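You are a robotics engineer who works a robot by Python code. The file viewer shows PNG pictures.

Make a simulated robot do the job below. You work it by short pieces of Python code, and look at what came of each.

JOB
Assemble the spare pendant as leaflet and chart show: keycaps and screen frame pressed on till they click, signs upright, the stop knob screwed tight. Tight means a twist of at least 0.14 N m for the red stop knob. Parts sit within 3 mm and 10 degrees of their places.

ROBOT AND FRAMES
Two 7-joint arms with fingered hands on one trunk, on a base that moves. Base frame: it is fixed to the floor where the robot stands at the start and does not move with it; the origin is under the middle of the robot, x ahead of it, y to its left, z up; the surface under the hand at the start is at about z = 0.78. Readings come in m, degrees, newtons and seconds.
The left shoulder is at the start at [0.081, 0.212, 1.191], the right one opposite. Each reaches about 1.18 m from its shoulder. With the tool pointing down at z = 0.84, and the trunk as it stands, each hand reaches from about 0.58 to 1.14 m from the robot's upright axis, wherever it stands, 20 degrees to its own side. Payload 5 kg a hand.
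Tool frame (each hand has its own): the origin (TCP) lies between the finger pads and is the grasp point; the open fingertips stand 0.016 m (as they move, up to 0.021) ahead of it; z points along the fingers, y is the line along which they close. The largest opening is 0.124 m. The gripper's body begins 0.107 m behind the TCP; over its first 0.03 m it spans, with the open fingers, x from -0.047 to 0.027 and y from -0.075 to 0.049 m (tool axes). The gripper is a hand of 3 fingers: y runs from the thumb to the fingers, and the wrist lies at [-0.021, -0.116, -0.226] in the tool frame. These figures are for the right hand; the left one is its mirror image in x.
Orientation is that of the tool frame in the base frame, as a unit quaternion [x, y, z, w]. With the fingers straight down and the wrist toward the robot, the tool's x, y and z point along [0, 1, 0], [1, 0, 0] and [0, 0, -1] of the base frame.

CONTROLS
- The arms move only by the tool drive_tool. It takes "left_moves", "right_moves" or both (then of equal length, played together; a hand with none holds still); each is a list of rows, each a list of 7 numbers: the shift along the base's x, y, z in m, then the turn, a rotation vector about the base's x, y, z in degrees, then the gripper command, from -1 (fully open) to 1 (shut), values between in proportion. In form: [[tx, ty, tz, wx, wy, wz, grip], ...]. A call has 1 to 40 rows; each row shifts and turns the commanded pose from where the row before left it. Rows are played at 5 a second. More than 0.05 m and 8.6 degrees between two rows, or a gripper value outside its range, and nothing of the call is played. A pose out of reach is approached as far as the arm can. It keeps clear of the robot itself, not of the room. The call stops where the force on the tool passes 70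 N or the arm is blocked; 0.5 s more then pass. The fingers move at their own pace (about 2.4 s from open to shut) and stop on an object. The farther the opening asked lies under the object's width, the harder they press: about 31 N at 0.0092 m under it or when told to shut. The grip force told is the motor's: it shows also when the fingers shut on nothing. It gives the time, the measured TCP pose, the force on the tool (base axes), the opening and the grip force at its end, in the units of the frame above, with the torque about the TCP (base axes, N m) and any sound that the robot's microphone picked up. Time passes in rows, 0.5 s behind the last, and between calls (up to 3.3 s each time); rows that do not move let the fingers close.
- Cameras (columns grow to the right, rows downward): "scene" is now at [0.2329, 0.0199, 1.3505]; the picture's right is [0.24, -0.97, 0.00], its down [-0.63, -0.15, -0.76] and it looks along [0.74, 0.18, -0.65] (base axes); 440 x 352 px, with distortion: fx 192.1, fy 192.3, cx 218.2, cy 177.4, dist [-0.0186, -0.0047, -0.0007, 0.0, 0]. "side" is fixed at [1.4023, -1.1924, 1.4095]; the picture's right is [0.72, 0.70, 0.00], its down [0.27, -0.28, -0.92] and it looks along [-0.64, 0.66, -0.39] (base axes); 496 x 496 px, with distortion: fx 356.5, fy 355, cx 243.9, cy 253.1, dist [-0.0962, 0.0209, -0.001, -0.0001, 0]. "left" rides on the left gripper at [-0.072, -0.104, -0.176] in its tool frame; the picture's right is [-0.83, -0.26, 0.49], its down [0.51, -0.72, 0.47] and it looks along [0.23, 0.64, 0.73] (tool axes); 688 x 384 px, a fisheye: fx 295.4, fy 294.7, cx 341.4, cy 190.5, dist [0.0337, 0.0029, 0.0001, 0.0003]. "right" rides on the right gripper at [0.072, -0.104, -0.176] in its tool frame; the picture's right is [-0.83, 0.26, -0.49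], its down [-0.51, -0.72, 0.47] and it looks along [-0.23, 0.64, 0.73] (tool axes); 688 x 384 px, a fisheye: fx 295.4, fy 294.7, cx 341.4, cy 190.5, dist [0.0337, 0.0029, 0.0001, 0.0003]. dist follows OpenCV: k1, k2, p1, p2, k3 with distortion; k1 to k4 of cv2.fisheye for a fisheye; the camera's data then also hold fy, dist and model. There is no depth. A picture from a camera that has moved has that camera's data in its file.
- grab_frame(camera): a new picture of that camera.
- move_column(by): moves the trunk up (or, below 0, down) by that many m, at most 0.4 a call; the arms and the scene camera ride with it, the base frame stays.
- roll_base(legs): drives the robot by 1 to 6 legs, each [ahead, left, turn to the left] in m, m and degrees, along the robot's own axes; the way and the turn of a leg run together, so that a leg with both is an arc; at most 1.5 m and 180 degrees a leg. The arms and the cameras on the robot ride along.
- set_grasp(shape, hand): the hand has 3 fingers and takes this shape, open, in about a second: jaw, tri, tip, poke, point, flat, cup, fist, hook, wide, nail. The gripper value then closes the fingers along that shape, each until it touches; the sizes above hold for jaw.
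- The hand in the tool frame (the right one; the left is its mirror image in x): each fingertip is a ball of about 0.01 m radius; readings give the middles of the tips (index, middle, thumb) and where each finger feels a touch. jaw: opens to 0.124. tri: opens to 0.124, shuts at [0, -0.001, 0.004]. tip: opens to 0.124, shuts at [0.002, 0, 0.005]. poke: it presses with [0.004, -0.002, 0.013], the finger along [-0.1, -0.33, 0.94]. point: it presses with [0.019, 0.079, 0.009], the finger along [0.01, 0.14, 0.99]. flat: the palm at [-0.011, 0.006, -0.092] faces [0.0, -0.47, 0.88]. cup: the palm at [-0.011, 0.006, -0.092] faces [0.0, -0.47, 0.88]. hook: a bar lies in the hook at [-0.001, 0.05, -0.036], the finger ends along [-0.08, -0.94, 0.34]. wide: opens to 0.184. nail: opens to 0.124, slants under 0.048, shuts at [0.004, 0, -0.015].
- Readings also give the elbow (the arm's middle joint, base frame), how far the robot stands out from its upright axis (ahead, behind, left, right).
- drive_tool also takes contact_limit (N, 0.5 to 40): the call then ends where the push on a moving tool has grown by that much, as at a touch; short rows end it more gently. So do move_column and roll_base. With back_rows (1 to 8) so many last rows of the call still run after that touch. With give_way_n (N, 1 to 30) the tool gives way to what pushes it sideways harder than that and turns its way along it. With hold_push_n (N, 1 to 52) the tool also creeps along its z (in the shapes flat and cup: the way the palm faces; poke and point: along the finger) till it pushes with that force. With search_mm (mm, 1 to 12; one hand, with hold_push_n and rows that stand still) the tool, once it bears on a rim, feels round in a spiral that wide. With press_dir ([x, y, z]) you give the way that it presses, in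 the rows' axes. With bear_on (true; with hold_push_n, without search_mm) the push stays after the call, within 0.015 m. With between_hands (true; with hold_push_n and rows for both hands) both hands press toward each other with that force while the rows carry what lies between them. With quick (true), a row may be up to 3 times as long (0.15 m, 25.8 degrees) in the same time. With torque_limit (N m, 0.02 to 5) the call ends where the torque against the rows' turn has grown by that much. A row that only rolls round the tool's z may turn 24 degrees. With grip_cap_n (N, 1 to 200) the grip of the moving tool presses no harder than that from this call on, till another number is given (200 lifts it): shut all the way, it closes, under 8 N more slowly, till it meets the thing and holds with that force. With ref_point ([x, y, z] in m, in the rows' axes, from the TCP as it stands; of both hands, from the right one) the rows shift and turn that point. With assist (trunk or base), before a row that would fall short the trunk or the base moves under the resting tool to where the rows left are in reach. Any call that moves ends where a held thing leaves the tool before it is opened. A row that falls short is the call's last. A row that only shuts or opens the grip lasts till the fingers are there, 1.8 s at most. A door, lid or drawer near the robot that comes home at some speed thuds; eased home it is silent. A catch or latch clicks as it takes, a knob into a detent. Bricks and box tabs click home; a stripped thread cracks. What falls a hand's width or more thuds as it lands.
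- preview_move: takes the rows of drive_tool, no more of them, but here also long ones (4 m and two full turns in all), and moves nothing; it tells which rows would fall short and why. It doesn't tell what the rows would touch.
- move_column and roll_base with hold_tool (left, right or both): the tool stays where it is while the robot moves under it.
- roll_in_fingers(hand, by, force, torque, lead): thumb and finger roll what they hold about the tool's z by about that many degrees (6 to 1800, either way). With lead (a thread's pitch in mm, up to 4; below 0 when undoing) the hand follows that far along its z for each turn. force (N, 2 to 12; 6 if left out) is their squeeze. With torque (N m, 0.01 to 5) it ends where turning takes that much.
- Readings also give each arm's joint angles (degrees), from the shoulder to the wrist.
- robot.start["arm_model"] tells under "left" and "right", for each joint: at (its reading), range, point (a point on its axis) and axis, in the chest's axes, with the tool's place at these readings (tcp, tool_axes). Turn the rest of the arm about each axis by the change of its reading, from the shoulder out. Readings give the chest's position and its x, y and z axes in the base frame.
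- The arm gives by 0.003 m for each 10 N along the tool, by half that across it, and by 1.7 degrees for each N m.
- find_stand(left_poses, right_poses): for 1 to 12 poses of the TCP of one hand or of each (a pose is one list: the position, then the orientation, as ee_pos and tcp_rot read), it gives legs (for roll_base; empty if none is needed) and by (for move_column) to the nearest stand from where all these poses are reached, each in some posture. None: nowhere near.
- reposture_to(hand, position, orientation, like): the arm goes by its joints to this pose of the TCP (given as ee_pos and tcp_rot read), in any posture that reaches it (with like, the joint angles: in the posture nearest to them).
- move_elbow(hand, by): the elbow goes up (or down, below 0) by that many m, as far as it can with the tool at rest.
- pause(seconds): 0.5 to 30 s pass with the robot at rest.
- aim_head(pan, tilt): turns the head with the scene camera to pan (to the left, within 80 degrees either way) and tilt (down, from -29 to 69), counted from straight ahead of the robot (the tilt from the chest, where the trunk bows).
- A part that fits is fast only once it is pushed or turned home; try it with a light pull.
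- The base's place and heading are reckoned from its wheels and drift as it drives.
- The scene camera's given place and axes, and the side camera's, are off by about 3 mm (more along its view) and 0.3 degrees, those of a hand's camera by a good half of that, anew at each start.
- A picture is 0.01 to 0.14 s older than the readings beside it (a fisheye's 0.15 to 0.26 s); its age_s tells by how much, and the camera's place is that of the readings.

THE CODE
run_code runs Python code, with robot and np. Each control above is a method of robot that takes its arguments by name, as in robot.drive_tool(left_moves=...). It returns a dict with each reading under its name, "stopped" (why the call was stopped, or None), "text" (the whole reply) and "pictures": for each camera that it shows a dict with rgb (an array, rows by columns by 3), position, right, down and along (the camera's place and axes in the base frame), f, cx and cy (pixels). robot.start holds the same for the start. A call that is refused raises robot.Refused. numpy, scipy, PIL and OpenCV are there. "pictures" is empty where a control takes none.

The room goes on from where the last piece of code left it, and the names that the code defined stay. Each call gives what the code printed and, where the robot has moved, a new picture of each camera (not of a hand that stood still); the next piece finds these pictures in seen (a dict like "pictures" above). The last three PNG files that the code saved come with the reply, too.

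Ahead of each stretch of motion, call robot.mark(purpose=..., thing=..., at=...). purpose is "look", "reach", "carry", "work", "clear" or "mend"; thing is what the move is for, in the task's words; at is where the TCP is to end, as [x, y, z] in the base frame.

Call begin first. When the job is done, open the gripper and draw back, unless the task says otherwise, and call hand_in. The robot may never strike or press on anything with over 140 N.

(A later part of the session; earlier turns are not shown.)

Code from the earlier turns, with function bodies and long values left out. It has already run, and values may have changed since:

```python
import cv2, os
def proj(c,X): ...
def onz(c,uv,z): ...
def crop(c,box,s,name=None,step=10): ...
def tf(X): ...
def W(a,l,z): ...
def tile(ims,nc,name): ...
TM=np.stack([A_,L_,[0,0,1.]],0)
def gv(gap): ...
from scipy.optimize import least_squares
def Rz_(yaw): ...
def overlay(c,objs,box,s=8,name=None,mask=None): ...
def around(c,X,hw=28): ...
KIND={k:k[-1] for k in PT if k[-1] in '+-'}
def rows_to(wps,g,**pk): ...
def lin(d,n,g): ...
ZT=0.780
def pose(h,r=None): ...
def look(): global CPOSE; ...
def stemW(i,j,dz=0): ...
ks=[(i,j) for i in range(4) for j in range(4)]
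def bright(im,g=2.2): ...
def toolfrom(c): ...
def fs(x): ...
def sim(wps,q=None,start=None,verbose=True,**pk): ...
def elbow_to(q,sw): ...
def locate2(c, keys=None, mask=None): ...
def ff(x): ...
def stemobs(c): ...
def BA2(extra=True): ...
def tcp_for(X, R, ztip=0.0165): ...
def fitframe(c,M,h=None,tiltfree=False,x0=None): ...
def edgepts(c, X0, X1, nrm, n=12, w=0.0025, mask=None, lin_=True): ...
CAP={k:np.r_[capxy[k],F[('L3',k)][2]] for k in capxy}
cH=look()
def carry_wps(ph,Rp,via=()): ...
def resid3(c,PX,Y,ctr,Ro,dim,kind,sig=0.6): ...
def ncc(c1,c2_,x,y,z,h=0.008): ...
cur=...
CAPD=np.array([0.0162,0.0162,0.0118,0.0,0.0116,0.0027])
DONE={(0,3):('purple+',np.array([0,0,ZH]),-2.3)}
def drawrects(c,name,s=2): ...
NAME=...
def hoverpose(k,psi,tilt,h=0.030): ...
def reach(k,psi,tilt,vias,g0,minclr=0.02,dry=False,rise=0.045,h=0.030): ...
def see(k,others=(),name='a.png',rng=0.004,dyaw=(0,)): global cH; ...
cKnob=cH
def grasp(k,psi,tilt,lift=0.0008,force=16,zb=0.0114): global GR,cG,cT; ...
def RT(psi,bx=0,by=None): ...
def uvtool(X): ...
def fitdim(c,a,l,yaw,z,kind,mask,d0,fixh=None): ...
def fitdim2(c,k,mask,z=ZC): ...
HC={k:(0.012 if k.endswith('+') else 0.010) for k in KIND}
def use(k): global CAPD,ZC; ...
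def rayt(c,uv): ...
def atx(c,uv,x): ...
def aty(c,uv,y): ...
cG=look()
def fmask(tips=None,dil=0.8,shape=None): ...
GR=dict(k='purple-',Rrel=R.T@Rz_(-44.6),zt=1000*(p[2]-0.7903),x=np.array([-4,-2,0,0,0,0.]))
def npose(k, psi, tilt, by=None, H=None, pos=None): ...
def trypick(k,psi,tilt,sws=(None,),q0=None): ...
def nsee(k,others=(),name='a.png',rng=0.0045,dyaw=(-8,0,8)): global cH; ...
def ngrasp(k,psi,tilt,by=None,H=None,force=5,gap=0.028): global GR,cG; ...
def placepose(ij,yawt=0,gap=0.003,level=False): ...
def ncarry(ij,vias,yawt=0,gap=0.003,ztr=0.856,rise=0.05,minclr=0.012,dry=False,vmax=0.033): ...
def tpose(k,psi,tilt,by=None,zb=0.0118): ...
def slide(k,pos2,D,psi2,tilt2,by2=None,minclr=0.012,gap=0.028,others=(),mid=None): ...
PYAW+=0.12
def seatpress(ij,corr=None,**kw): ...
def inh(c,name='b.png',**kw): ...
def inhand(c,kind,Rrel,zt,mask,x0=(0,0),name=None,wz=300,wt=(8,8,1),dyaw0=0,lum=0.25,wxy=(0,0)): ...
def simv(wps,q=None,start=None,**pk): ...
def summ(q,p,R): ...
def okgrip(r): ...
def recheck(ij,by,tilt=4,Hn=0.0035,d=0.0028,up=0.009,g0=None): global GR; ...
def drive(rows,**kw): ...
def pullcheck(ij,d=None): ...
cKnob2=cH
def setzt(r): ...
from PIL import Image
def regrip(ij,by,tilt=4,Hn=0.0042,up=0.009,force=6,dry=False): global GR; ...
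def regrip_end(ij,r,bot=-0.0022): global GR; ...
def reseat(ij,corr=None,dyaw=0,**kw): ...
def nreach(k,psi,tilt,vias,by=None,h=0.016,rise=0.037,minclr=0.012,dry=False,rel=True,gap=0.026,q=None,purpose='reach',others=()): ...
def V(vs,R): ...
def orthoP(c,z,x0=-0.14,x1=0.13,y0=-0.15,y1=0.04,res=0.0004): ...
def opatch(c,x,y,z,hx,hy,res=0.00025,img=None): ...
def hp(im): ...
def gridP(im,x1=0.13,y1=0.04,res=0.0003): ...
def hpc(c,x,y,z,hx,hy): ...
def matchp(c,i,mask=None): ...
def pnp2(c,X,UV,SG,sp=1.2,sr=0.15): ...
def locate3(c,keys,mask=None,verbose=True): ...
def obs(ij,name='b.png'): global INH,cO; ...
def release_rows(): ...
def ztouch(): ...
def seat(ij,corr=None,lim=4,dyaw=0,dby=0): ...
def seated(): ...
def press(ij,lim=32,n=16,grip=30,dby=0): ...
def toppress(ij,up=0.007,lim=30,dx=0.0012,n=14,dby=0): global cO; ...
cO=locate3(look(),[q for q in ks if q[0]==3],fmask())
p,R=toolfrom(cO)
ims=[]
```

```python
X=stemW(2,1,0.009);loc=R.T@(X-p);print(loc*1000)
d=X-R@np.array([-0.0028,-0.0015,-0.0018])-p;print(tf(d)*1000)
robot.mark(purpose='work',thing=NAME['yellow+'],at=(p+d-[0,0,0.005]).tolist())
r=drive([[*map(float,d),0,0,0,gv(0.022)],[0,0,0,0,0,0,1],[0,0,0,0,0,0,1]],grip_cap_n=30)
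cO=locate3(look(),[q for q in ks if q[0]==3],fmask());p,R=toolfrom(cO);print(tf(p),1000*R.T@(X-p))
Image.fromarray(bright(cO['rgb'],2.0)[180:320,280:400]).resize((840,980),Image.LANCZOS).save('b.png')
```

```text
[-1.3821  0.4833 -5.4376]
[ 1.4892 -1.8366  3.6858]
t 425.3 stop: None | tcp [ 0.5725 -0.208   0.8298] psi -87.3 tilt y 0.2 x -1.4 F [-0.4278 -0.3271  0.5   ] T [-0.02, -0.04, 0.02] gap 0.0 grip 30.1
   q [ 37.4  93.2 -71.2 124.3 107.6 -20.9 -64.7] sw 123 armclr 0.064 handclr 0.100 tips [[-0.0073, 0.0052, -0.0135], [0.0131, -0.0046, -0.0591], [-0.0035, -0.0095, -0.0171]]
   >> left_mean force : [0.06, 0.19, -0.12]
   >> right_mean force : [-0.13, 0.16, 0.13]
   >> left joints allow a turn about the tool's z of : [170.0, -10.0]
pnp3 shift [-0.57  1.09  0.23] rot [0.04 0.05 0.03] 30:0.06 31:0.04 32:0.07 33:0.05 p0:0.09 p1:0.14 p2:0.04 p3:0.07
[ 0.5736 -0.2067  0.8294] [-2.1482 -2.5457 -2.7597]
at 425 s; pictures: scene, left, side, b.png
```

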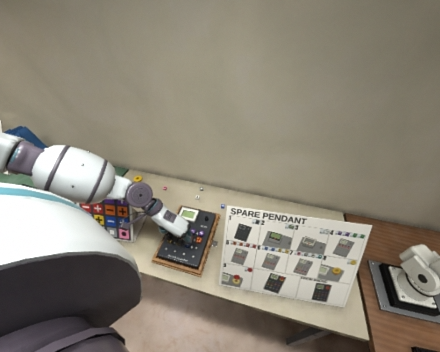

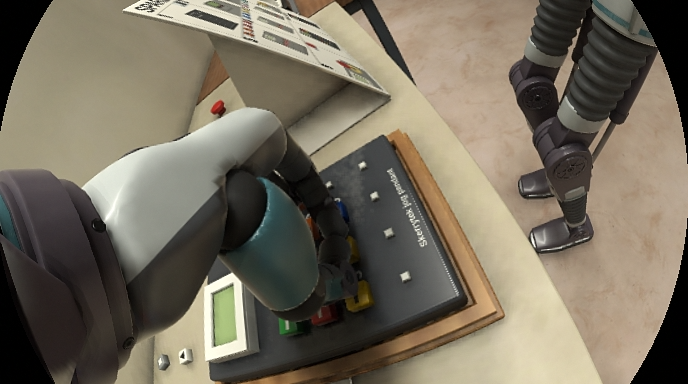

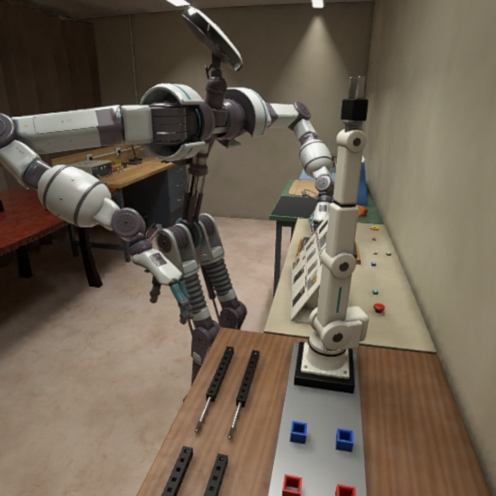

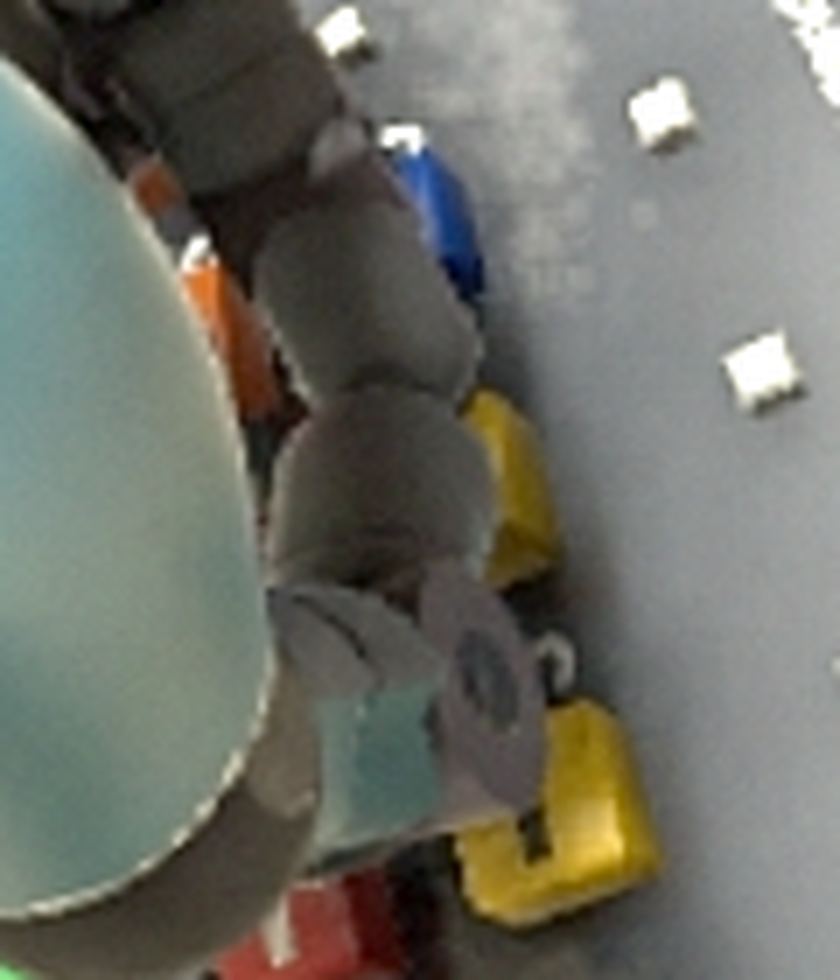

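```python
def pushtop(ij,tgt=(-0.0035,-0.0013),lim=30,n=14):
    global cO
    k=GR['k'];p,R=toolfrom(cO);X=stemW(*ij,HC[k]-0.003);loc=R.T@(X-p)
    d=R@np.r_[loc[:2]-np.array(tgt),0];d[2]=-0.001
    r=drive(lin(d,1,1)+lin([0,0,-0.0015*n],n,1),grip_cap_n=30,contact_limit=lim)
    heard=r.get('heard');print('torque table',np.round(TM@np.array(r['left_wrist_torque']),2))
    cO=locate3(look(),[q for q in ks if q!=ij and q not in DONE],fmask());print(tf(toolfrom(cO)[0]))
    Image.fromarray(bright(cO['rgb'],2.0)[180:320,280:400]).resize((840,980),Image.LANCZOS).save('b.png')
    if heard and 'snap' in str(heard) and 'pop' not in str(heard):
        DONE[ij]=(k,np.array([0,0,HC[k]-0.0036]),0);print('SNAPPED',k,cur['left_contact_force']);return True
    print('NO SNAP')
pushtop((2,1))
```

```text
t 428.6 stop: stopped in row 14 (left hand): the force on the tool changed by as much as was asked; the commanded pose now lies on the row's line, as far along as the tool got | tcp [ 0.5747 -0.2078  0.8249] psi -87.4 tilt y -0.2 x -1.5 F [0.0677 0.3089 5.4   ] T [-0.02, 0.02, -0.01] gap 0.0 grip 30.2
   q [ 37.1  92.7 -71.  123.5 108.9 -20.9 -66. ] sw 123 armclr 0.060 handclr 0.098 tips [[-0.0069, 0.0047, -0.0167], [0.0129, -0.0031, -0.0708], [-0.0021, -0.008, -0.0184]]
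   >> left joints allow a turn about the tool's z of : [170.0, -10.0]
   >> heard : snap
   >> stopped in row 14 (left hand) : the force on the tool changed by as much as was asked; the commanded pose now lies on the row's line, as far along as the tool got
!!!! HEARD snap
torque table [-0.01  0.03 -0.01]
pnp3 shift [ 1.27  1.1  -0.04] rot [0.06 0.02 0.04] 30:0.09 31:0.13 32:0.08 33:0.10 p0:0.10 p1:0.12 p2:0.06 p3:0.05
[ 0.5759 -0.2059  0.8249]
SNAPPED yellow+ [-0.1, 0.3, 5.4]
at 429 s; pictures: scene, left, side, b.png
```

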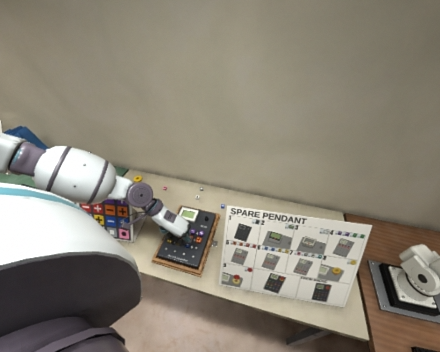

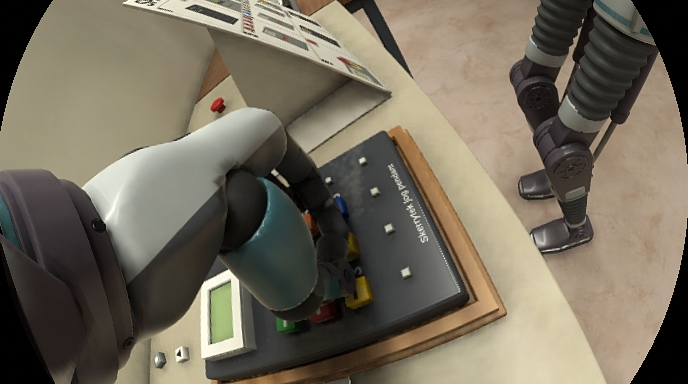

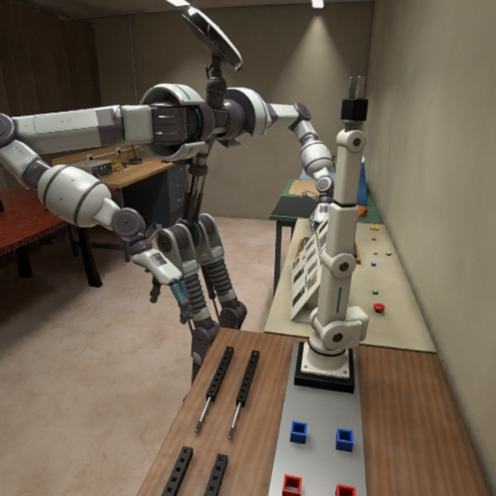

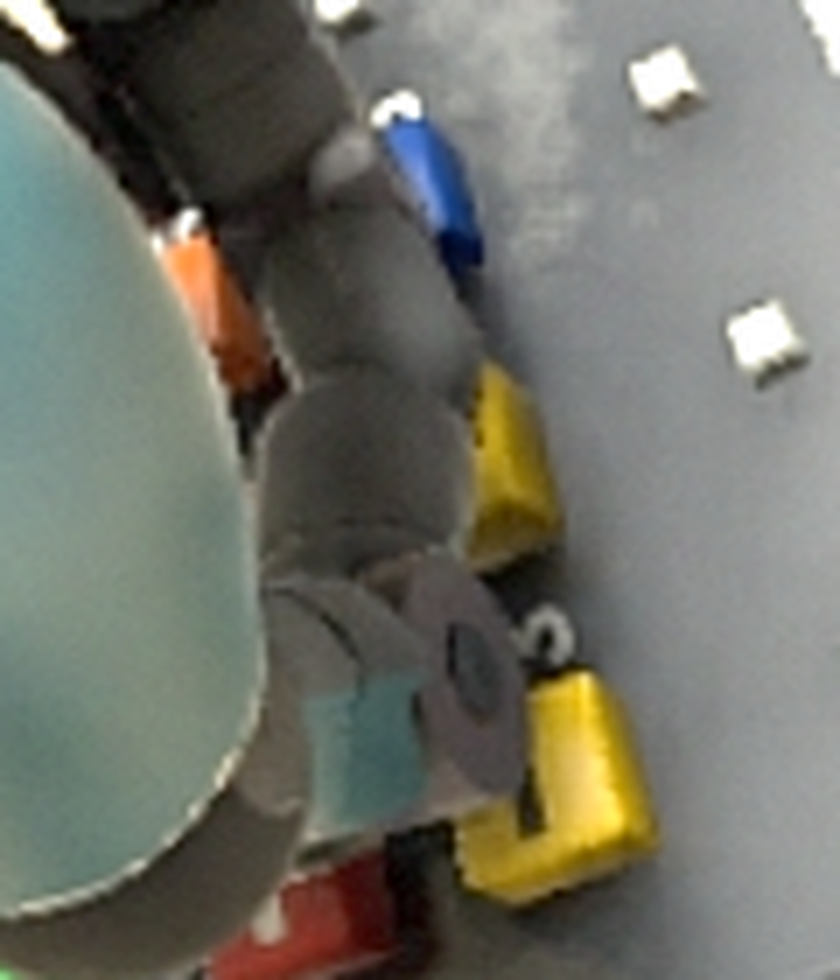

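```python
def nreach(k,psi,tilt,vias,by=None,h=0.016,rise=0.037,minclr=0.012,dry=False,rel=True,gap=0.026,q=None,purpose='reach',others=(),H=None):
    use(k);p0,R0=pose('left');pg,Rg=npose(k,psi,tilt,by,H);ph=pg+[0,0,h]
    wps=[(p0+[0,0,rise],R0)]+list(vias)+[(ph+[0,0,0.025],Rg),(ph,Rg)]
    q1,s_,cl=sim(wps,q);q2,s2,cl2=sim([(pg,Rg)],q1,s_)
    if dry: return q2,s2
    assert min(cl,cl2)>minclr
    robot.mark(purpose=purpose,thing=NAME.get(k,k),at=pg.tolist())
    rows=rows_to(wps,gv(gap))+lin([0,0,0],1,gv(gap))
    if rel=='shut': rows[0][6]=1
    elif rel: rows[0][6]=gv(0.018);rows=release_rows()+rows
    r=drive(rows)
    nsee(k,others)
nreach('blue+',-83,0,[(W(0.70,-0.255,0.868),RT(-87,0)),(W(0.785,-0.30,0.866),RT(-85,0))],by=-1,rel='shut',rise=0.035)
```

```text
rows 12 arm 0.035(chart,row 11) hand 0.068(wall,row 10) jointmargin 18(j4) maxdq 4 min|q6| 22 sw_end 90 qend [ 51.  65. -62.  94.  99. -43. -53.]
rows 2 arm 0.026(chart,row 1) hand 0.068(wall,row 0) jointmargin 50(j4) maxdq 1 min|q6| 43 sw_end 90 qend [ 51.  64. -62.  92.  99. -43. -54.]
t 431.5 stop: None | tcp [ 0.8176 -0.3197  0.7937] psi -83.1 tilt y 0.3 x -0.8 F [-0.261   1.3198  0.1   ] T [0.02, 0.0, 0.0] gap 0.0243 grip 0.0
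   q [ 50.5  64.5 -60.8  94.2  97.8 -43.4 -52.7] sw 90 armclr 0.032 handclr 0.069 tips [[-0.0045, 0.0222, -0.014], [0.0125, -0.004, -0.0571], [-0.0032, -0.0226, -0.0167]]
   >> left joints allow a turn about the tool's z of : [150.0, -190.0]
blue+ [ 0.8147 -0.3173  9.7973 14.1735] was [ 0.815  -0.3186  7.0302] tool [-3.1 -2.8  2.1]
at 432 s; pictures: scene, left, side, a.png
```

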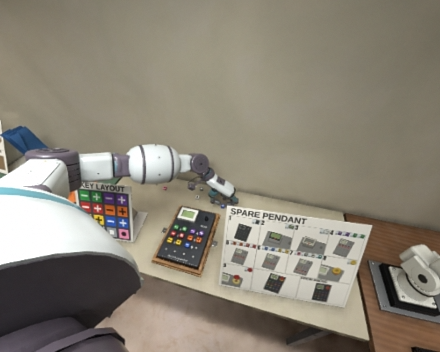

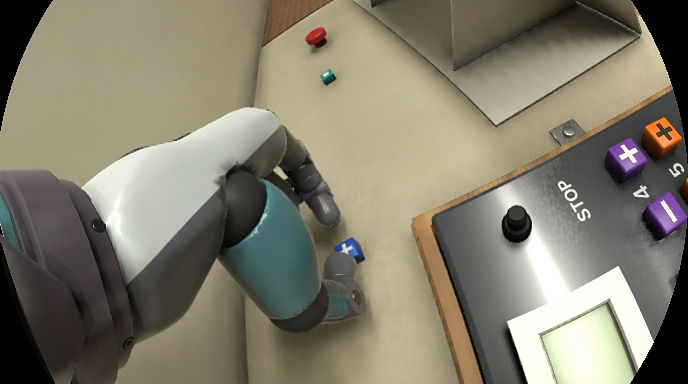

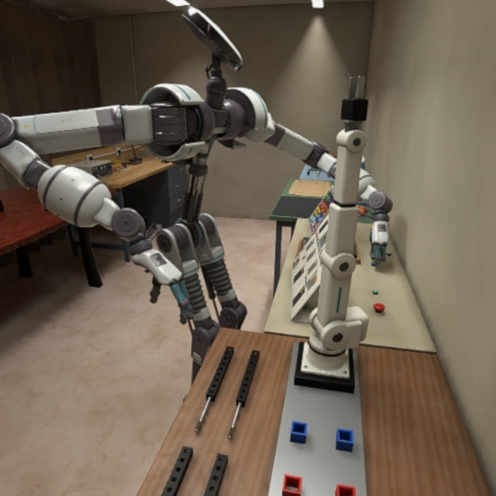

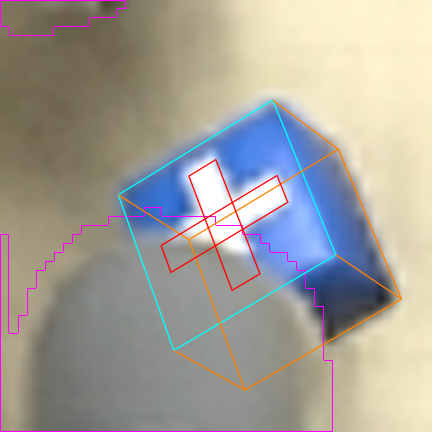

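```python
cS3=cH;CAP['blue+'][2]=8.0
r=ngrasp('blue+',-82,0,by=-0.5,H=0.0043)
ok=okgrip(r);print(ok);setzt(r);cS4=cG
if ok:
    ncarry((2,3),[(W(0.775,-0.305,0.868),RT(-85,0,-0.5)),(W(0.68,-0.285,0.866),None)],rise=0.07)
    ztouch();obs((2,3))
```

```text
t 434.2 stop: None | tcp [ 0.8153 -0.3189  0.7829] psi -82.0 tilt y -0.1 x -0.7 F [ 0.2577 -0.1536  1.3   ] T [0.02, 0.05, -0.02] gap 0.0078 grip 5.2
   q [ 49.9  64.  -61.   93.5  97.2 -42.5 -51.8] sw 90 armclr 0.026 handclr 0.071 tips [[-0.0049, 0.0131, -0.0127], [0.0127, -0.0039, -0.0651], [-0.0032, -0.0194, -0.016]]
   >> left_mean force : [-0.26, 0.43, 0.81]
   >> left_touch : [[-0.0015, 0.0059, -0.0065], None, [0.0001, -0.01, -0.0071]]
   >> right_mean force : [0.4, 0.01, -0.1]
   >> left joints allow a turn about the tool's z of : [150.0, -190.0]
expected [-0.3 -2.  -9.2]
inhand [-1.25 -1.99 -9.19 -0.32  0.98 -0.95] e 10.5 touch y -2.1 site y -2.1
True
zt -8.491908384480077
rows 13 arm 0.034(chart,row 0) hand 0.029(leaf,row 10) jointmargin 15(j4) maxdq 4 min|q6| 27 sw_end 111 qend [ 39.  86. -68. 127.  86. -27. -41.]
[ 0.573  -0.2782  0.8289] [-89.3758  -0.0914  -0.6318]
t 437.6 stop: None | tcp [ 0.5729 -0.2775  0.8279] psi -89.1 tilt y -0.3 x -0.3 F [-0.4625 -0.19   -0.8   ] T [0.03, 0.02, 0.03] gap 0.0074 grip 4.9
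   q [ 36.3  85.2 -65.4 126.5  84.8 -27.2 -40.5] sw 111 armclr 0.114 handclr 0.034 tips [[-0.0061, 0.0123, -0.0126], [0.0129, -0.0041, -0.0678], [-0.0013, -0.0192, -0.0159]]
   >> left_touch : [[-0.0007, 0.0057, -0.0068], None, [0.0015, -0.012, -0.0076]]
   >> left joints allow a turn about the tool's z of : [180.0, 0.0]
pnp3 shift [ 1.29 -0.18 -0.63] rot [ 0.04 -0.02 -0.03] 30:0.12 31:0.21 32:0.17 33:0.18 p0:0.15 p1:0.07 p2:0.10 p3:0.07 p4:0.05
inhand [-0.81 -2.33 -8.49  1.02  0.31 -0.13] e 2.9 touch y -3.1 site y -2.4
tcp [ 0.575  -0.2769  0.8289] [-89.0957  -0.1684  -0.2882] 
   top [ 2.46  1.6  14.26] bottom [2.51 1.65 2.26] ang [ 0.2 -0.2  1.6]
zt from touch -9.2
pnp3 shift [ 1.3  -0.18 -0.63] rot [ 0.04 -0.02 -0.03] 30:0.12 31:0.21 32:0.18 33:0.19 p0:0.15 p1:0.08 p2:0.10 p3:0.07 p4:0.05
inhand [-1.08 -2.66 -9.2   0.94  0.22 -0.02] e 2.6 touch y -3.1 site y -2.4
tcp [ 0.575  -0.2769  0.8289] [-89.0956  -0.1695  -0.2868] 
   top [ 2.19  1.93 14.96] bottom [2.22 2.   2.96] ang [ 0.3 -0.1  1.5]
at 438 s; pictures: scene, left, side, b.png
```

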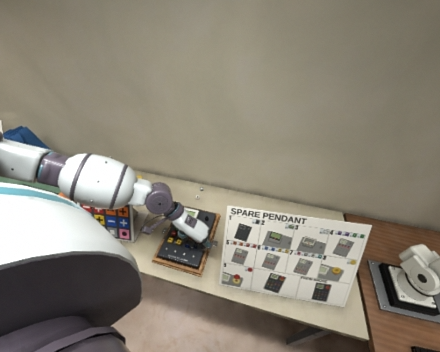

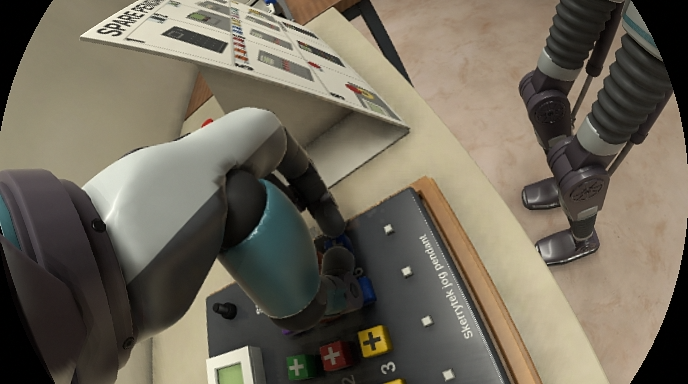

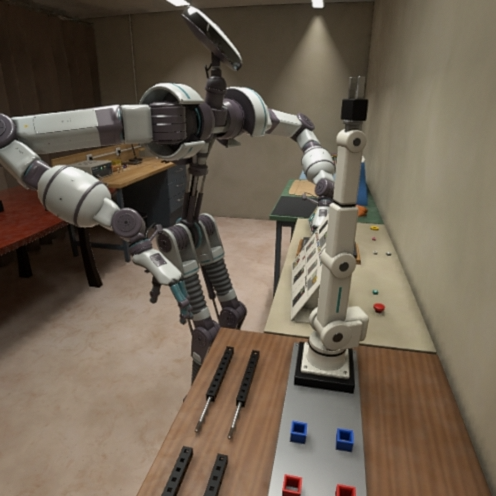

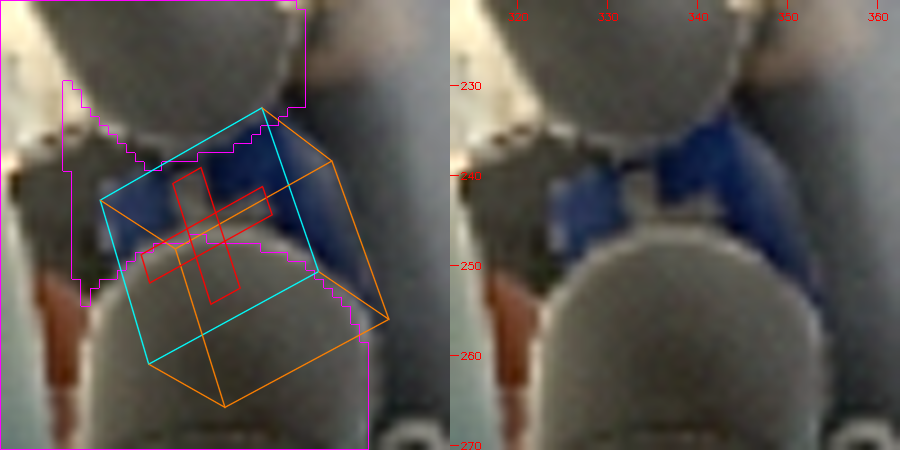

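```python
GR['zt']=-8.6;top,bot,ang=obs((2,3))
seat((2,3),(0.5*(top[0]+bot[0])+0.15,0.5*(top[1]+bot[1])),dyaw=-1.0)
if seated(): press((2,3))
```

```text
pnp3 shift [ 1.3  -0.19 -0.63] rot [ 0.04 -0.02 -0.03] 30:0.12 31:0.21 32:0.18 33:0.18 p0:0.16 p1:0.08 p2:0.10 p3:0.07 p4:0.05
inhand [-0.81 -2.44 -8.6   0.77  0.3  -0.02] e 2.5 touch y -3.1 site y -2.4
tcp [ 0.575  -0.2769  0.8289] [-89.0962  -0.1693  -0.2865] 
   top [ 2.46  1.71 14.36] bottom [2.51 1.78 2.36] ang [ 0.3 -0.2  1.4]
t 440.3 stop: stopped in row 11 (left hand): the force on the tool changed by as much as was asked; the commanded pose now lies on the row's line, as far along as the tool got | tcp [ 0.5703 -0.2803  0.8228] psi -90.1 tilt y -0.3 x -0.3 F [ 0.859 -0.512  2.3  ] T [-0.03, 0.01, 0.01] gap 0.0072 grip 5.1
   q [ 36.1  84.6 -65.4 126.2  85.  -27.7 -41.7] sw 110 armclr 0.110 handclr 0.031 tips [[-0.0066, 0.0117, -0.0143], [0.013, -0.0031, -0.0686], [-0.0032, -0.0197, -0.0158]]
   >> left_touch : [[-0.0003, 0.0045, -0.0073], None, [0.0, -0.012, -0.0056]]
   >> left joints allow a turn about the tool's z of : [180.0, -10.0]
   >> stopped in row 11 (left hand) : the force on the tool changed by as much as was asked; the commanded pose now lies on the row's line, as far along as the tool got
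pnp3 shift [ 0.3   0.8  -0.01] rot [0.   0.01 0.1 ] 31:0.08 32:0.17 33:0.03 p0:0.13 p1:0.14 p2:0.06 p3:0.04 p4:0.01
inhand [-1.12 -3.11 -8.6  -1.03  0.57 -0.03] e 2.4 touch y -3.8 site y -3.0
tcp [ 0.5724 -0.2791  0.8235] [-90.0643  -0.2616  -0.2445] 
   top [-0.45  0.21  9.  ] bottom [-0.37  0.28 -3.  ] ang [ 0.4 -0.4 -1.4]
t 443.1 stop: stopped in row 11 (left hand): the force on the tool changed by as much as was asked; the commanded pose now lies on the row's line, as far along as the tool got | tcp [ 0.5716 -0.28    0.8208] psi -90.1 tilt y -0.3 x -0.2 F [-0.7417  1.4899  5.5   ] T [-0.01, 0.07, 0.02] gap 0.0063 grip 30.2
   q [ 35.8  84.3 -65.2 126.1  84.7 -27.9 -41.4] sw 110 armclr 0.109 handclr 0.032 tips [[-0.0061, 0.0107, -0.0128], [0.0124, -0.0031, -0.0709], [-0.0016, -0.0198, -0.0155]]
   >> left_touch : [[-0.0008, 0.0038, -0.0056], None, [0.0025, -0.0124, -0.0063]]
   >> left joints allow a turn about the tool's z of : [180.0, -10.0]
   >> heard : snap
   >> stopped in row 11 (left hand) : the force on the tool changed by as much as was asked; the commanded pose now lies on the row's line, as far along as the tool got
!!!! HEARD snap
torque table [0.03 0.07 0.02]
pnp3 shift [ 0.34  1.57 -0.21] rot [0.03 0.01 0.07] 31:0.12 32:0.10 33:0.01 p0:0.13 p1:0.12 p2:0.13 p3:0.09 p4:0.04
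inhand [ 0.48 -3.25 -8.6  -0.84 -0.05 -0.16] e 2.1 touch y -4.3 site y -3.6
tcp [ 0.5713 -0.2795  0.822 ] [-90.1164  -0.2681  -0.1968] 
   top [ 0.08 -0.09  7.5 ] bottom [ 0.03 -0.03 -4.5 ] ang [ 0.3  0.2 -1.3]
SNAPPED blue+ [-1.4, 0.9, 5.5]
at 443 s; pictures: scene, left, side, b.png
```

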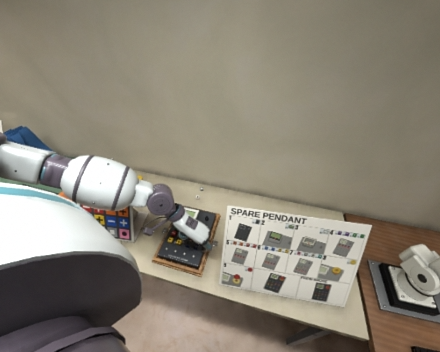

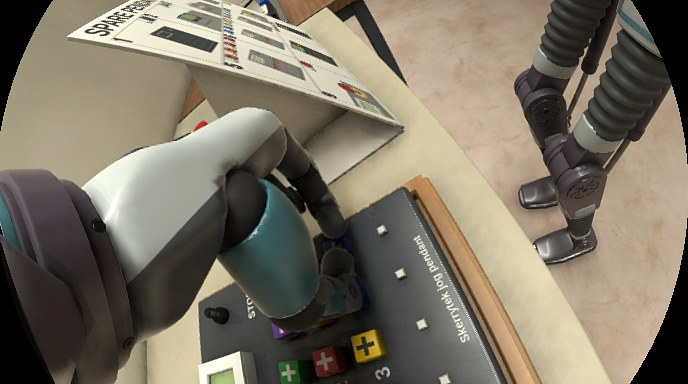

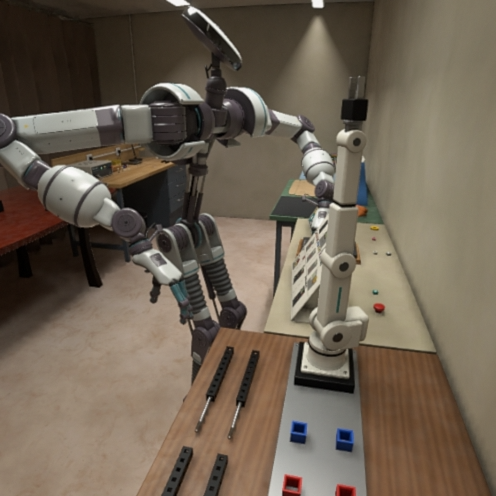

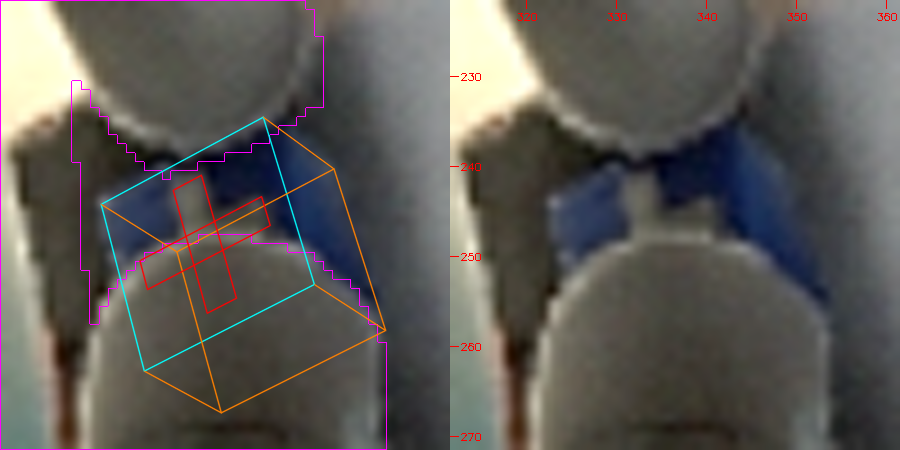

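```python
q2,s2=nreach('teal',-83,0,[(W(0.70,-0.29,0.866),RT(-88,0)),(W(0.80,-0.38,0.86),RT(-85,0)),(W(0.81,-0.50,0.85),RT(-83,0))],by=0,dry=True)
for j in range(4):
  for tilt in (-6,0,6):
    Rp=RT(-90,tilt,2);pp=stemW(3,j,0.0064)-Rp@np.array([-0.002,-0.002,-0.0095])
    print(j,tilt,end=' ');q3,s3,_=sim([(pose('left')[0]+[0,0,0.04],pose('left')[1]),(pp+[0,0,0.04],Rp),(pp,Rp)])
```

```text
rows 16 arm 0.047(leaf,row 15) hand 0.025(leaf,row 1) jointmargin 15(j4) maxdq 5 min|q6| 28 sw_end 72 qend [ 58.  42. -65.  92.  73. -49. -25.]
rows 2 arm 0.046(leaf,row 0) hand 0.037(leafb,row 1) jointmargin 53(j4) maxdq 1 min|q6| 48 sw_end 72 qend [ 57.  42. -65.  90.  73. -48. -26.]
0 -6 rows 8 arm 0.055(chart,row 7) hand 0.027(leaf,row 1) jointmargin 14(j4) maxdq 9 min|q6| 27 sw_end 126 qend [ 34.  95. -70. 123. 113. -27. -70.]
0 0 rows 8 arm 0.073(chart,row 7) hand 0.027(leaf,row 1) jointmargin 14(j4) maxdq 10 min|q6| 20 sw_end 129 qend [ 33.  96. -72. 126. 107. -20. -68.]
0 6 rows 8 arm 0.091(chart,row 7) hand 0.027(leaf,row 1) jointmargin 12(j4) maxdq 9 min|q6| 13 sw_end 132 qend [ 31.  98. -73. 128.  96. -13. -62.]
1 -6 rows 7 arm 0.074(chart,row 6) hand 0.027(leaf,row 1) jointmargin 14(j4) maxdq 8 min|q6| 28 sw_end 121 qend [ 34.  92. -68. 125. 103. -28. -58.]
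1 0 rows 7 arm 0.089(chart,row 6) hand 0.027(leaf,row 1) jointmargin 13(j4) maxdq 6 min|q6| 21 sw_end 124 qend [ 33.  93. -69. 127.  93. -21. -54.]
1 6 rows 7 arm 0.105(chart,row 6) hand 0.027(leaf,row 1) jointmargin 11(j4) maxdq 6 min|q6| 15 sw_end 127 qend [ 32.  94. -71. 130.  77. -15. -42.]
2 -6 rows 6 arm 0.101(chart,row 5) hand 0.027(leaf,row 1) jointmargin 14(j4) maxdq 6 min|q6| 28 sw_end 116 qend [ 34.  88. -67. 126.  94. -29. -48.]
2 0 rows 6 arm 0.114(chart,row 5) hand 0.026(leaf,row 1) jointmargin 12(j4) maxdq 4 min|q6| 24 sw_end 118 qend [ 33.  89. -68. 129.  82. -24. -41.]
2 6 rows 6 arm 0.117(chart,row 0) hand 0.026(leaf,row 1) jointmargin 10(j4) maxdq 9 min|q6| 19 sw_end 121 qend [ 32.  91. -69. 131.  65. -19. -29.]
3 -6 rows 6 arm 0.113(chart,row 5) hand 0.023(leaf,row 2) jointmargin 13(j4) maxdq 3 min|q6| 28 sw_end 110 qend [ 36.  84. -66. 127.  86. -32. -39.]
3 0 rows 6 arm 0.116(chart,row 0) hand 0.023(leaf,row 2) jointmargin 11(j4) maxdq 7 min|q6| 28 sw_end 112 qend [ 34.  85. -67. 130.  73. -28. -31.]
3 6 rows 6 arm 0.117(chart,row 0) hand 0.023(leaf,row 2) jointmargin 9(j4) maxdq 15 min|q6| 24 sw_end 114 qend [ 33.  86. -67. 133.  57. -24. -20.]
at 443 s; pictures: none, as the robot has not moved
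```

```python
VT=[(W(0.68,-0.275,0.866),RT(-88,0,-1)),(W(0.80,-0.36,0.86),RT(-85,0,-1)),(W(0.81,-0.50,0.845),RT(-83,0,-1))]
nreach('teal',-83,0,VT,by=-1,rise=0.033)
```

```text
rows 16 arm 0.048(leaf,row 15) hand 0.026(leaf,row 1) jointmargin 15(j4) maxdq 6 min|q6| 28 sw_end 72 qend [ 58.  42. -64.  92.  73. -48. -26.]
rows 2 arm 0.047(leaf,row 0) hand 0.037(leafb,row 1) jointmargin 53(j4) maxdq 1 min|q6| 47 sw_end 72 qend [ 57.  42. -65.  90.  73. -47. -27.]
t 448.9 stop: None | tcp [ 0.8003 -0.5632  0.7956] psi -83.0 tilt y -0.0 x -1.4 F [-0.1718  0.1024 -0.2   ] T [-0.04, 0.01, 0.01] gap 0.0254 grip 0.1
   q [ 57.4  42.7 -64.3  91.8  73.6 -47.2 -26.5] sw 72 armclr 0.049 handclr 0.040 tips [[-0.0045, 0.0227, -0.0153], [0.0129, -0.0036, -0.0566], [-0.0016, -0.0229, -0.017]]
   >> left joints allow a turn about the tool's z of : [160.0, -180.0]
teal [ 0.7991 -0.5645  8.6432 14.8153] was [ 0.7975 -0.5631  6.268 ] tool [-2.   0.   4.3]
at 449 s; pictures: scene, left, side, a.png
```

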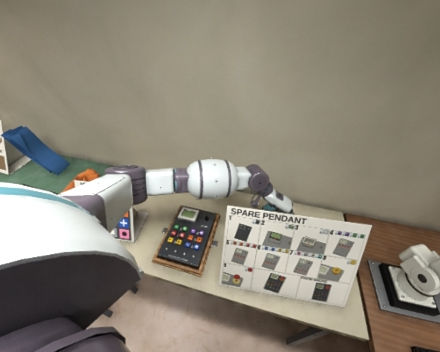

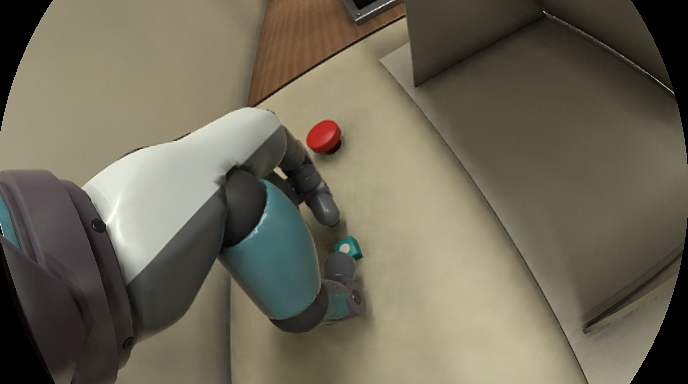

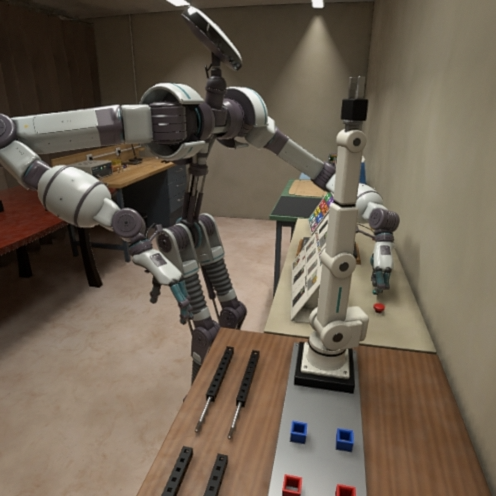

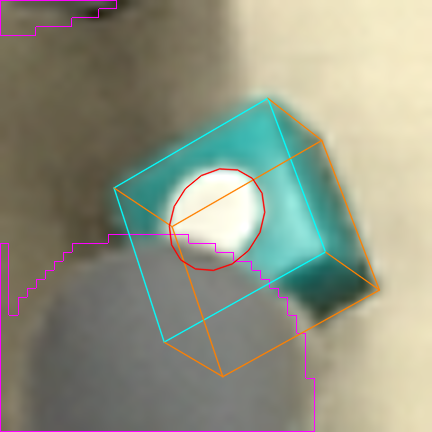

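```python
cK3=cH
def redblob(c,X0,r=30):
    u=proj(c,X0);im=c['rgb'].astype(float);x0,y0=int(u[0]),int(u[1])
    return c['rgb'][max(0,y0-r):y0+r,max(0,x0-r):x0+r]
X0=W(0.80,-0.682,0.80)
ims=[]
for cc_ in (cK3,cKnob,cKnob2,cS3):
    b=around(cc_,X0,26);print(b)
    ims.append(crop(cc_,*b,9) if False else cv2.resize(bright(cc_['rgb'],1.3)[max(0,b[1]):b[3],b[0]:b[2]],(450,450),interpolation=cv2.INTER_CUBIC))
tile(ims,2,'a.png')
print(tf(onz(cK3,[323.5,133],0.805)))
```

```text
(294, 113, 346, 165)
(418, 249, 470, 301)
(344, 127, 396, 179)
(287, 10, 339, 62)
[ 0.7932 -0.681   0.805 ]
at 449 s; pictures: a.png
```

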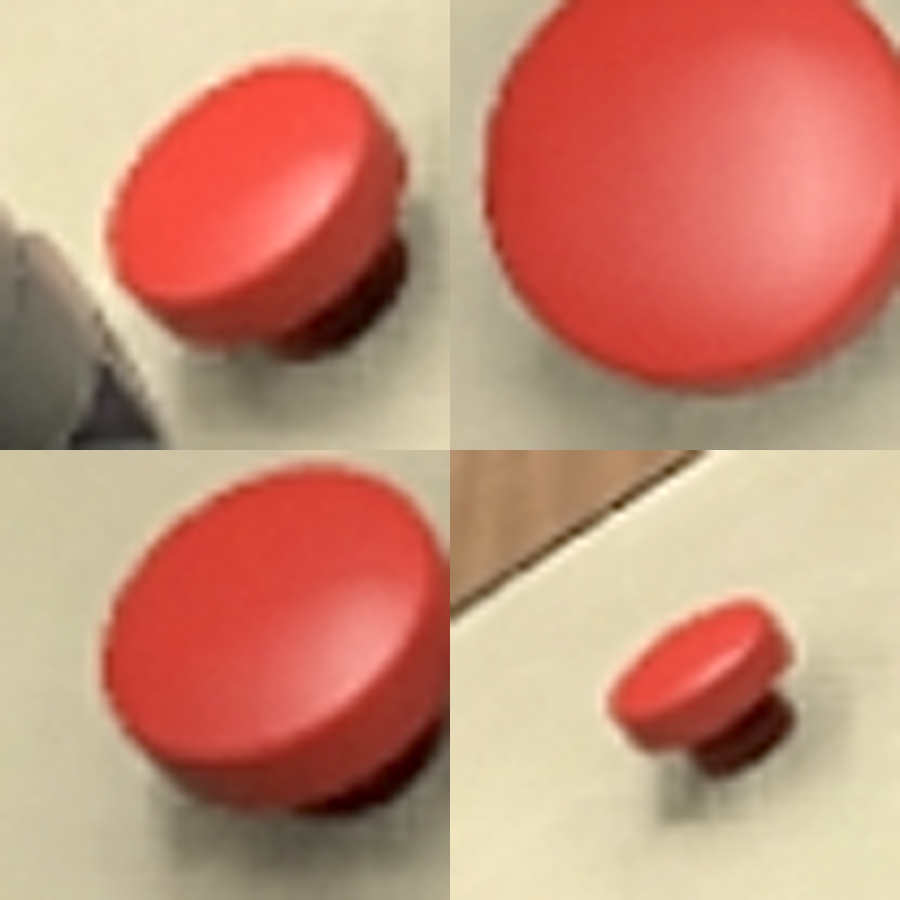

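```python
from scipy.spatial import ConvexHull
def circ(X,r,R=np.eye(3),n=48):
    t=np.linspace(0,2*np.pi,n,endpoint=False);return X+r*(np.c_[np.cos(t),np.sin(t),0*t]@R.T)
def sd_hull(P,Q):
    h=ConvexHull(P);return (Q@h.equations[:,:2].T+h.equations[:,2]).max(1)
def contour_pts(c,X0,hw,fn,level,up=4):
    b=around(c,X0,hw);im=c['rgb'][b[1]:b[3],b[0]:b[2]].astype(np.float32);g=cv2.resize(fn(im),None,fx=up,fy=up,interpolation=cv2.INTER_CUBIC)
    cs_,_=cv2.findContours((g>level).astype(np.uint8),cv2.RETR_EXTERNAL,cv2.CHAIN_APPROX_NONE);cc_=max(cs_,key=len)[:,0,:].astype(float)
    return (cc_[::4]+0.5)/up-0.5+np.array(b[:2])
redness=lambda im:(im[...,0]-im[...,1]+3)/(im[...,0]+im[...,1]+25)
X0=W(0.797,-0.682,0.797)
views=[cK3,cKnob,cKnob2,cS3,cS4];CT=[contour_pts(c_v,X0,45,redness,0.22) for c_v in views]
def knobsil(c,Q,a,l,r1,z1,z2,r2,dome=0.0,off=np.zeros(3)):
    Xh=np.r_[circ(W(a,l,ZT+z1)+off,r1),circ(W(a,l,ZT+z2)+off,r1),circ(W(a,l,ZT+z2+dome*0.75)+off,r1*0.5)]
    Xn=np.r_[circ(W(a,l,ZT)+off,r2),circ(W(a,l,ZT+z1)+off,r2)]
    return np.minimum(sd_hull(proj(c,Xh),Q),sd_hull(proj(c,Xn),Q))
def res(x):
    out=[]
    for i,(c_v,Q) in enumerate(zip(views,CT)):
        off=x[7+3*i:10+3*i];out+=[knobsil(c_v,Q,*(x[:7]/1000),off=off/1000)/0.4/np.sqrt(len(Q)/25),off/1.0]
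    return np.concatenate(out+[[x[6]/2]])
s=least_squares(res,np.r_[797,-682,18,14,24,10,1,np.zeros(15)],loss='soft_l1');print(np.round(s.x,1),s.cost)
KN=s.x[:7]/1000
ims=[]
for i,(c_v,Q) in enumerate(zip(views,CT)):
    b=around(c_v,X0,40);im=crop(bright(c_v['rgb'],1.3),b,5,None,0);off=s.x[7+3*i:10+3*i]/1000
    for z,r_ in ((0,KN[5]),(KN[3],KN[2]),(KN[4],KN[2])):
        cv2.polylines(im,[np.round((proj(c_v,circ(W(KN[0],KN[1],ZT+z)+off,r_))-b[:2]+0.5)*5).astype(np.int32)],True,(0,255,255),1)
    ims.append(im)
tile(ims,3,'a.png')
```

```text
[ 797.  -688.    17.7   12.7   21.4   10.2   -0.     0.7    0.6    0.3   -0.2    1.4    1.4   -2.1   -1.     0.6    0.5   -0.    -0.4    0.1   -0.8    0.4] 24.323763501069987
at 449 s; pictures: a.png
```

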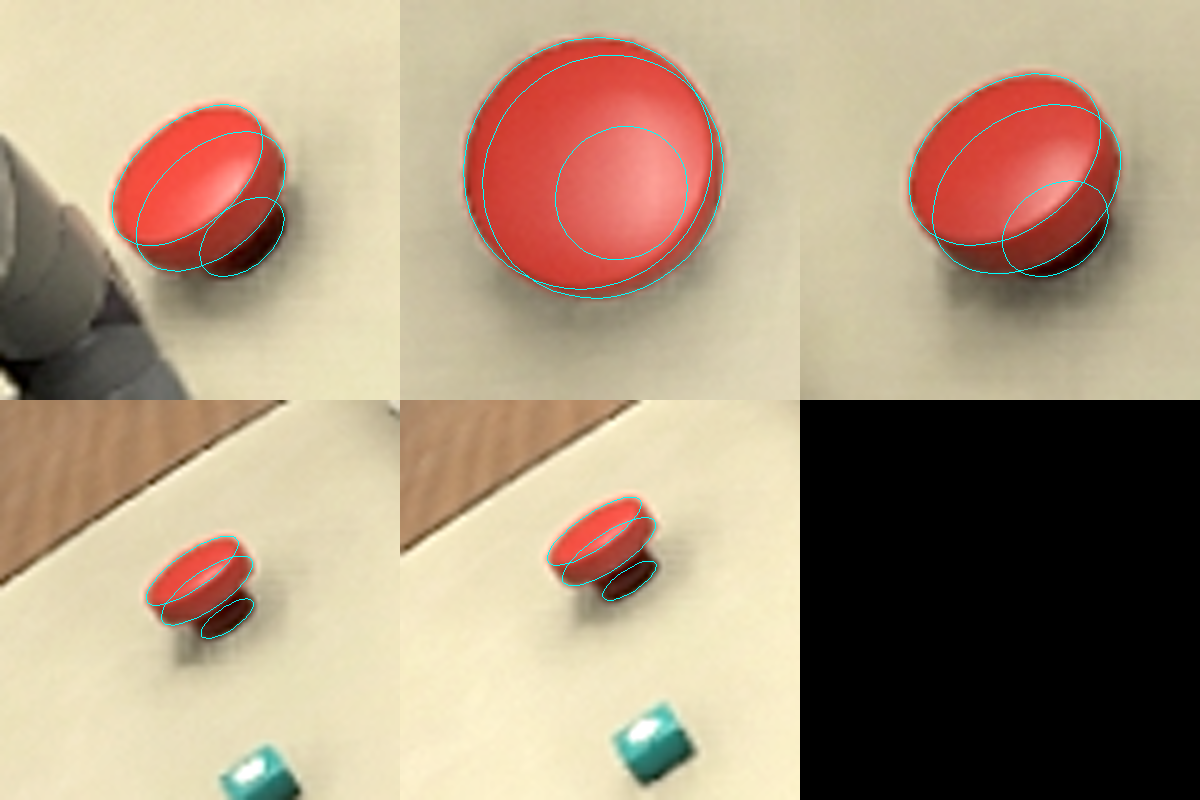

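```python
CAP['teal'][2]=7.5
r=ngrasp('teal',-82.5,0,by=-1,H=0.0043)
ok=okgrip(r);print(ok);setzt(r);cK4=cG
if ok:
    ncarry((3,0),[(W(0.81,-0.49,0.848),RT(-83,0,-1)),(W(0.795,-0.35,0.862),RT(-86,0,-1)),(W(0.68,-0.24,0.866),None)],rise=0.035)
    ztouch();obs((3,0))
```

```text
t 451.6 stop: None | tcp [ 0.8008 -0.5671  0.7798] psi -82.5 tilt y -0.3 x -0.9 F [-0.7037  0.1866  2.1   ] T [-0.05, 0.0, 0.0] gap 0.0108 grip 5.4
   q [ 56.9  41.7 -64.6  90.3  72.7 -46.7 -26.4] sw 72 armclr 0.047 handclr 0.038 tips [[-0.007, 0.0131, -0.0137], [0.0135, -0.0057, -0.0612], [-0.0033, -0.0186, -0.0176]]
   >> left_mean force : [-0.04, -0.14, 0.43]
   >> left_touch : [[-0.0037, 0.0061, -0.0087], None, [-0.0028, -0.0108, -0.0115]]
   >> right_mean force : [-0.28, 0.27, 0.17]
   >> left joints allow a turn about the tool's z of : [160.0, -140.0]
expected [ -1.7  -3.9 -10.5]
inhand [ -2.09  -1.06 -10.49  -1.82   0.65  -1.53] e 6.5 touch y -2.4 site y -1.7
True
zt -10.24455431601237
rows 21 arm 0.047(leaf,row 0) hand 0.040(leafb,row 0) jointmargin 16(j4) maxdq 6 min|q6| 17 sw_end 131 qend [ 32.  97. -72. 125. 120. -17. -80.]
[ 0.5382 -0.1695  0.8256] [-87.9141  -0.0896  -0.9754]
t 456.4 stop: None | tcp [ 0.5364 -0.166   0.8242] psi -87.8 tilt y 0.0 x -1.1 F [ 0.5319 -0.0842  0.5   ] T [0.01, -0.01, 0.01] gap 0.009 grip 5.3
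   q [ 31.5  98.  -72.  125.1 123.2 -16.8 -83.6] sw 132 armclr 0.075 handclr 0.090 tips [[-0.007, 0.0131, -0.0137], [0.0128, -0.0038, -0.0685], [-0.0032, -0.0189, -0.0158]]
   >> left_touch : [[-0.0009, 0.006, -0.0066], None, [0.0008, -0.0108, -0.0066]]
   >> left joints allow a turn about the tool's z of : [170.0, -10.0]
pnp3 shift [ 0.83 -0.13  0.53] rot [-0.04 -0.03  0.07] 33:0.03 p1:0.04 p2:0.00 p3:0.10
inhand [ -2.79  -2.18 -10.24  -1.2   -0.05   0.17] e 2.2 touch y -2.4 site y -1.9
tcp [ 0.5376 -0.1668  0.8256] [-87.7938   0.0131  -1.2673] 
   top [-1.32  3.89 12.67] bottom [-1.31  3.87  2.67] ang [-0.1 -0.1  0.7]
zt from touch -8.6
pnp3 shift [ 0.86 -0.15  0.51] rot [-0.04 -0.03  0.06] 33:0.03 p1:0.04 p2:0.01 p3:0.10
inhand [-2.28 -1.79 -8.6  -1.86  0.07  0.05] e 2.0 touch y -2.4 site y -1.9
tcp [ 0.5377 -0.1668  0.8256] [-87.8017   0.0133  -1.2657] 
   top [-0.78  3.46 11.02] bottom [-0.75  3.42  1.02] ang [-0.2 -0.2  0.1]
at 456 s; pictures: scene, left, side, b.png
```

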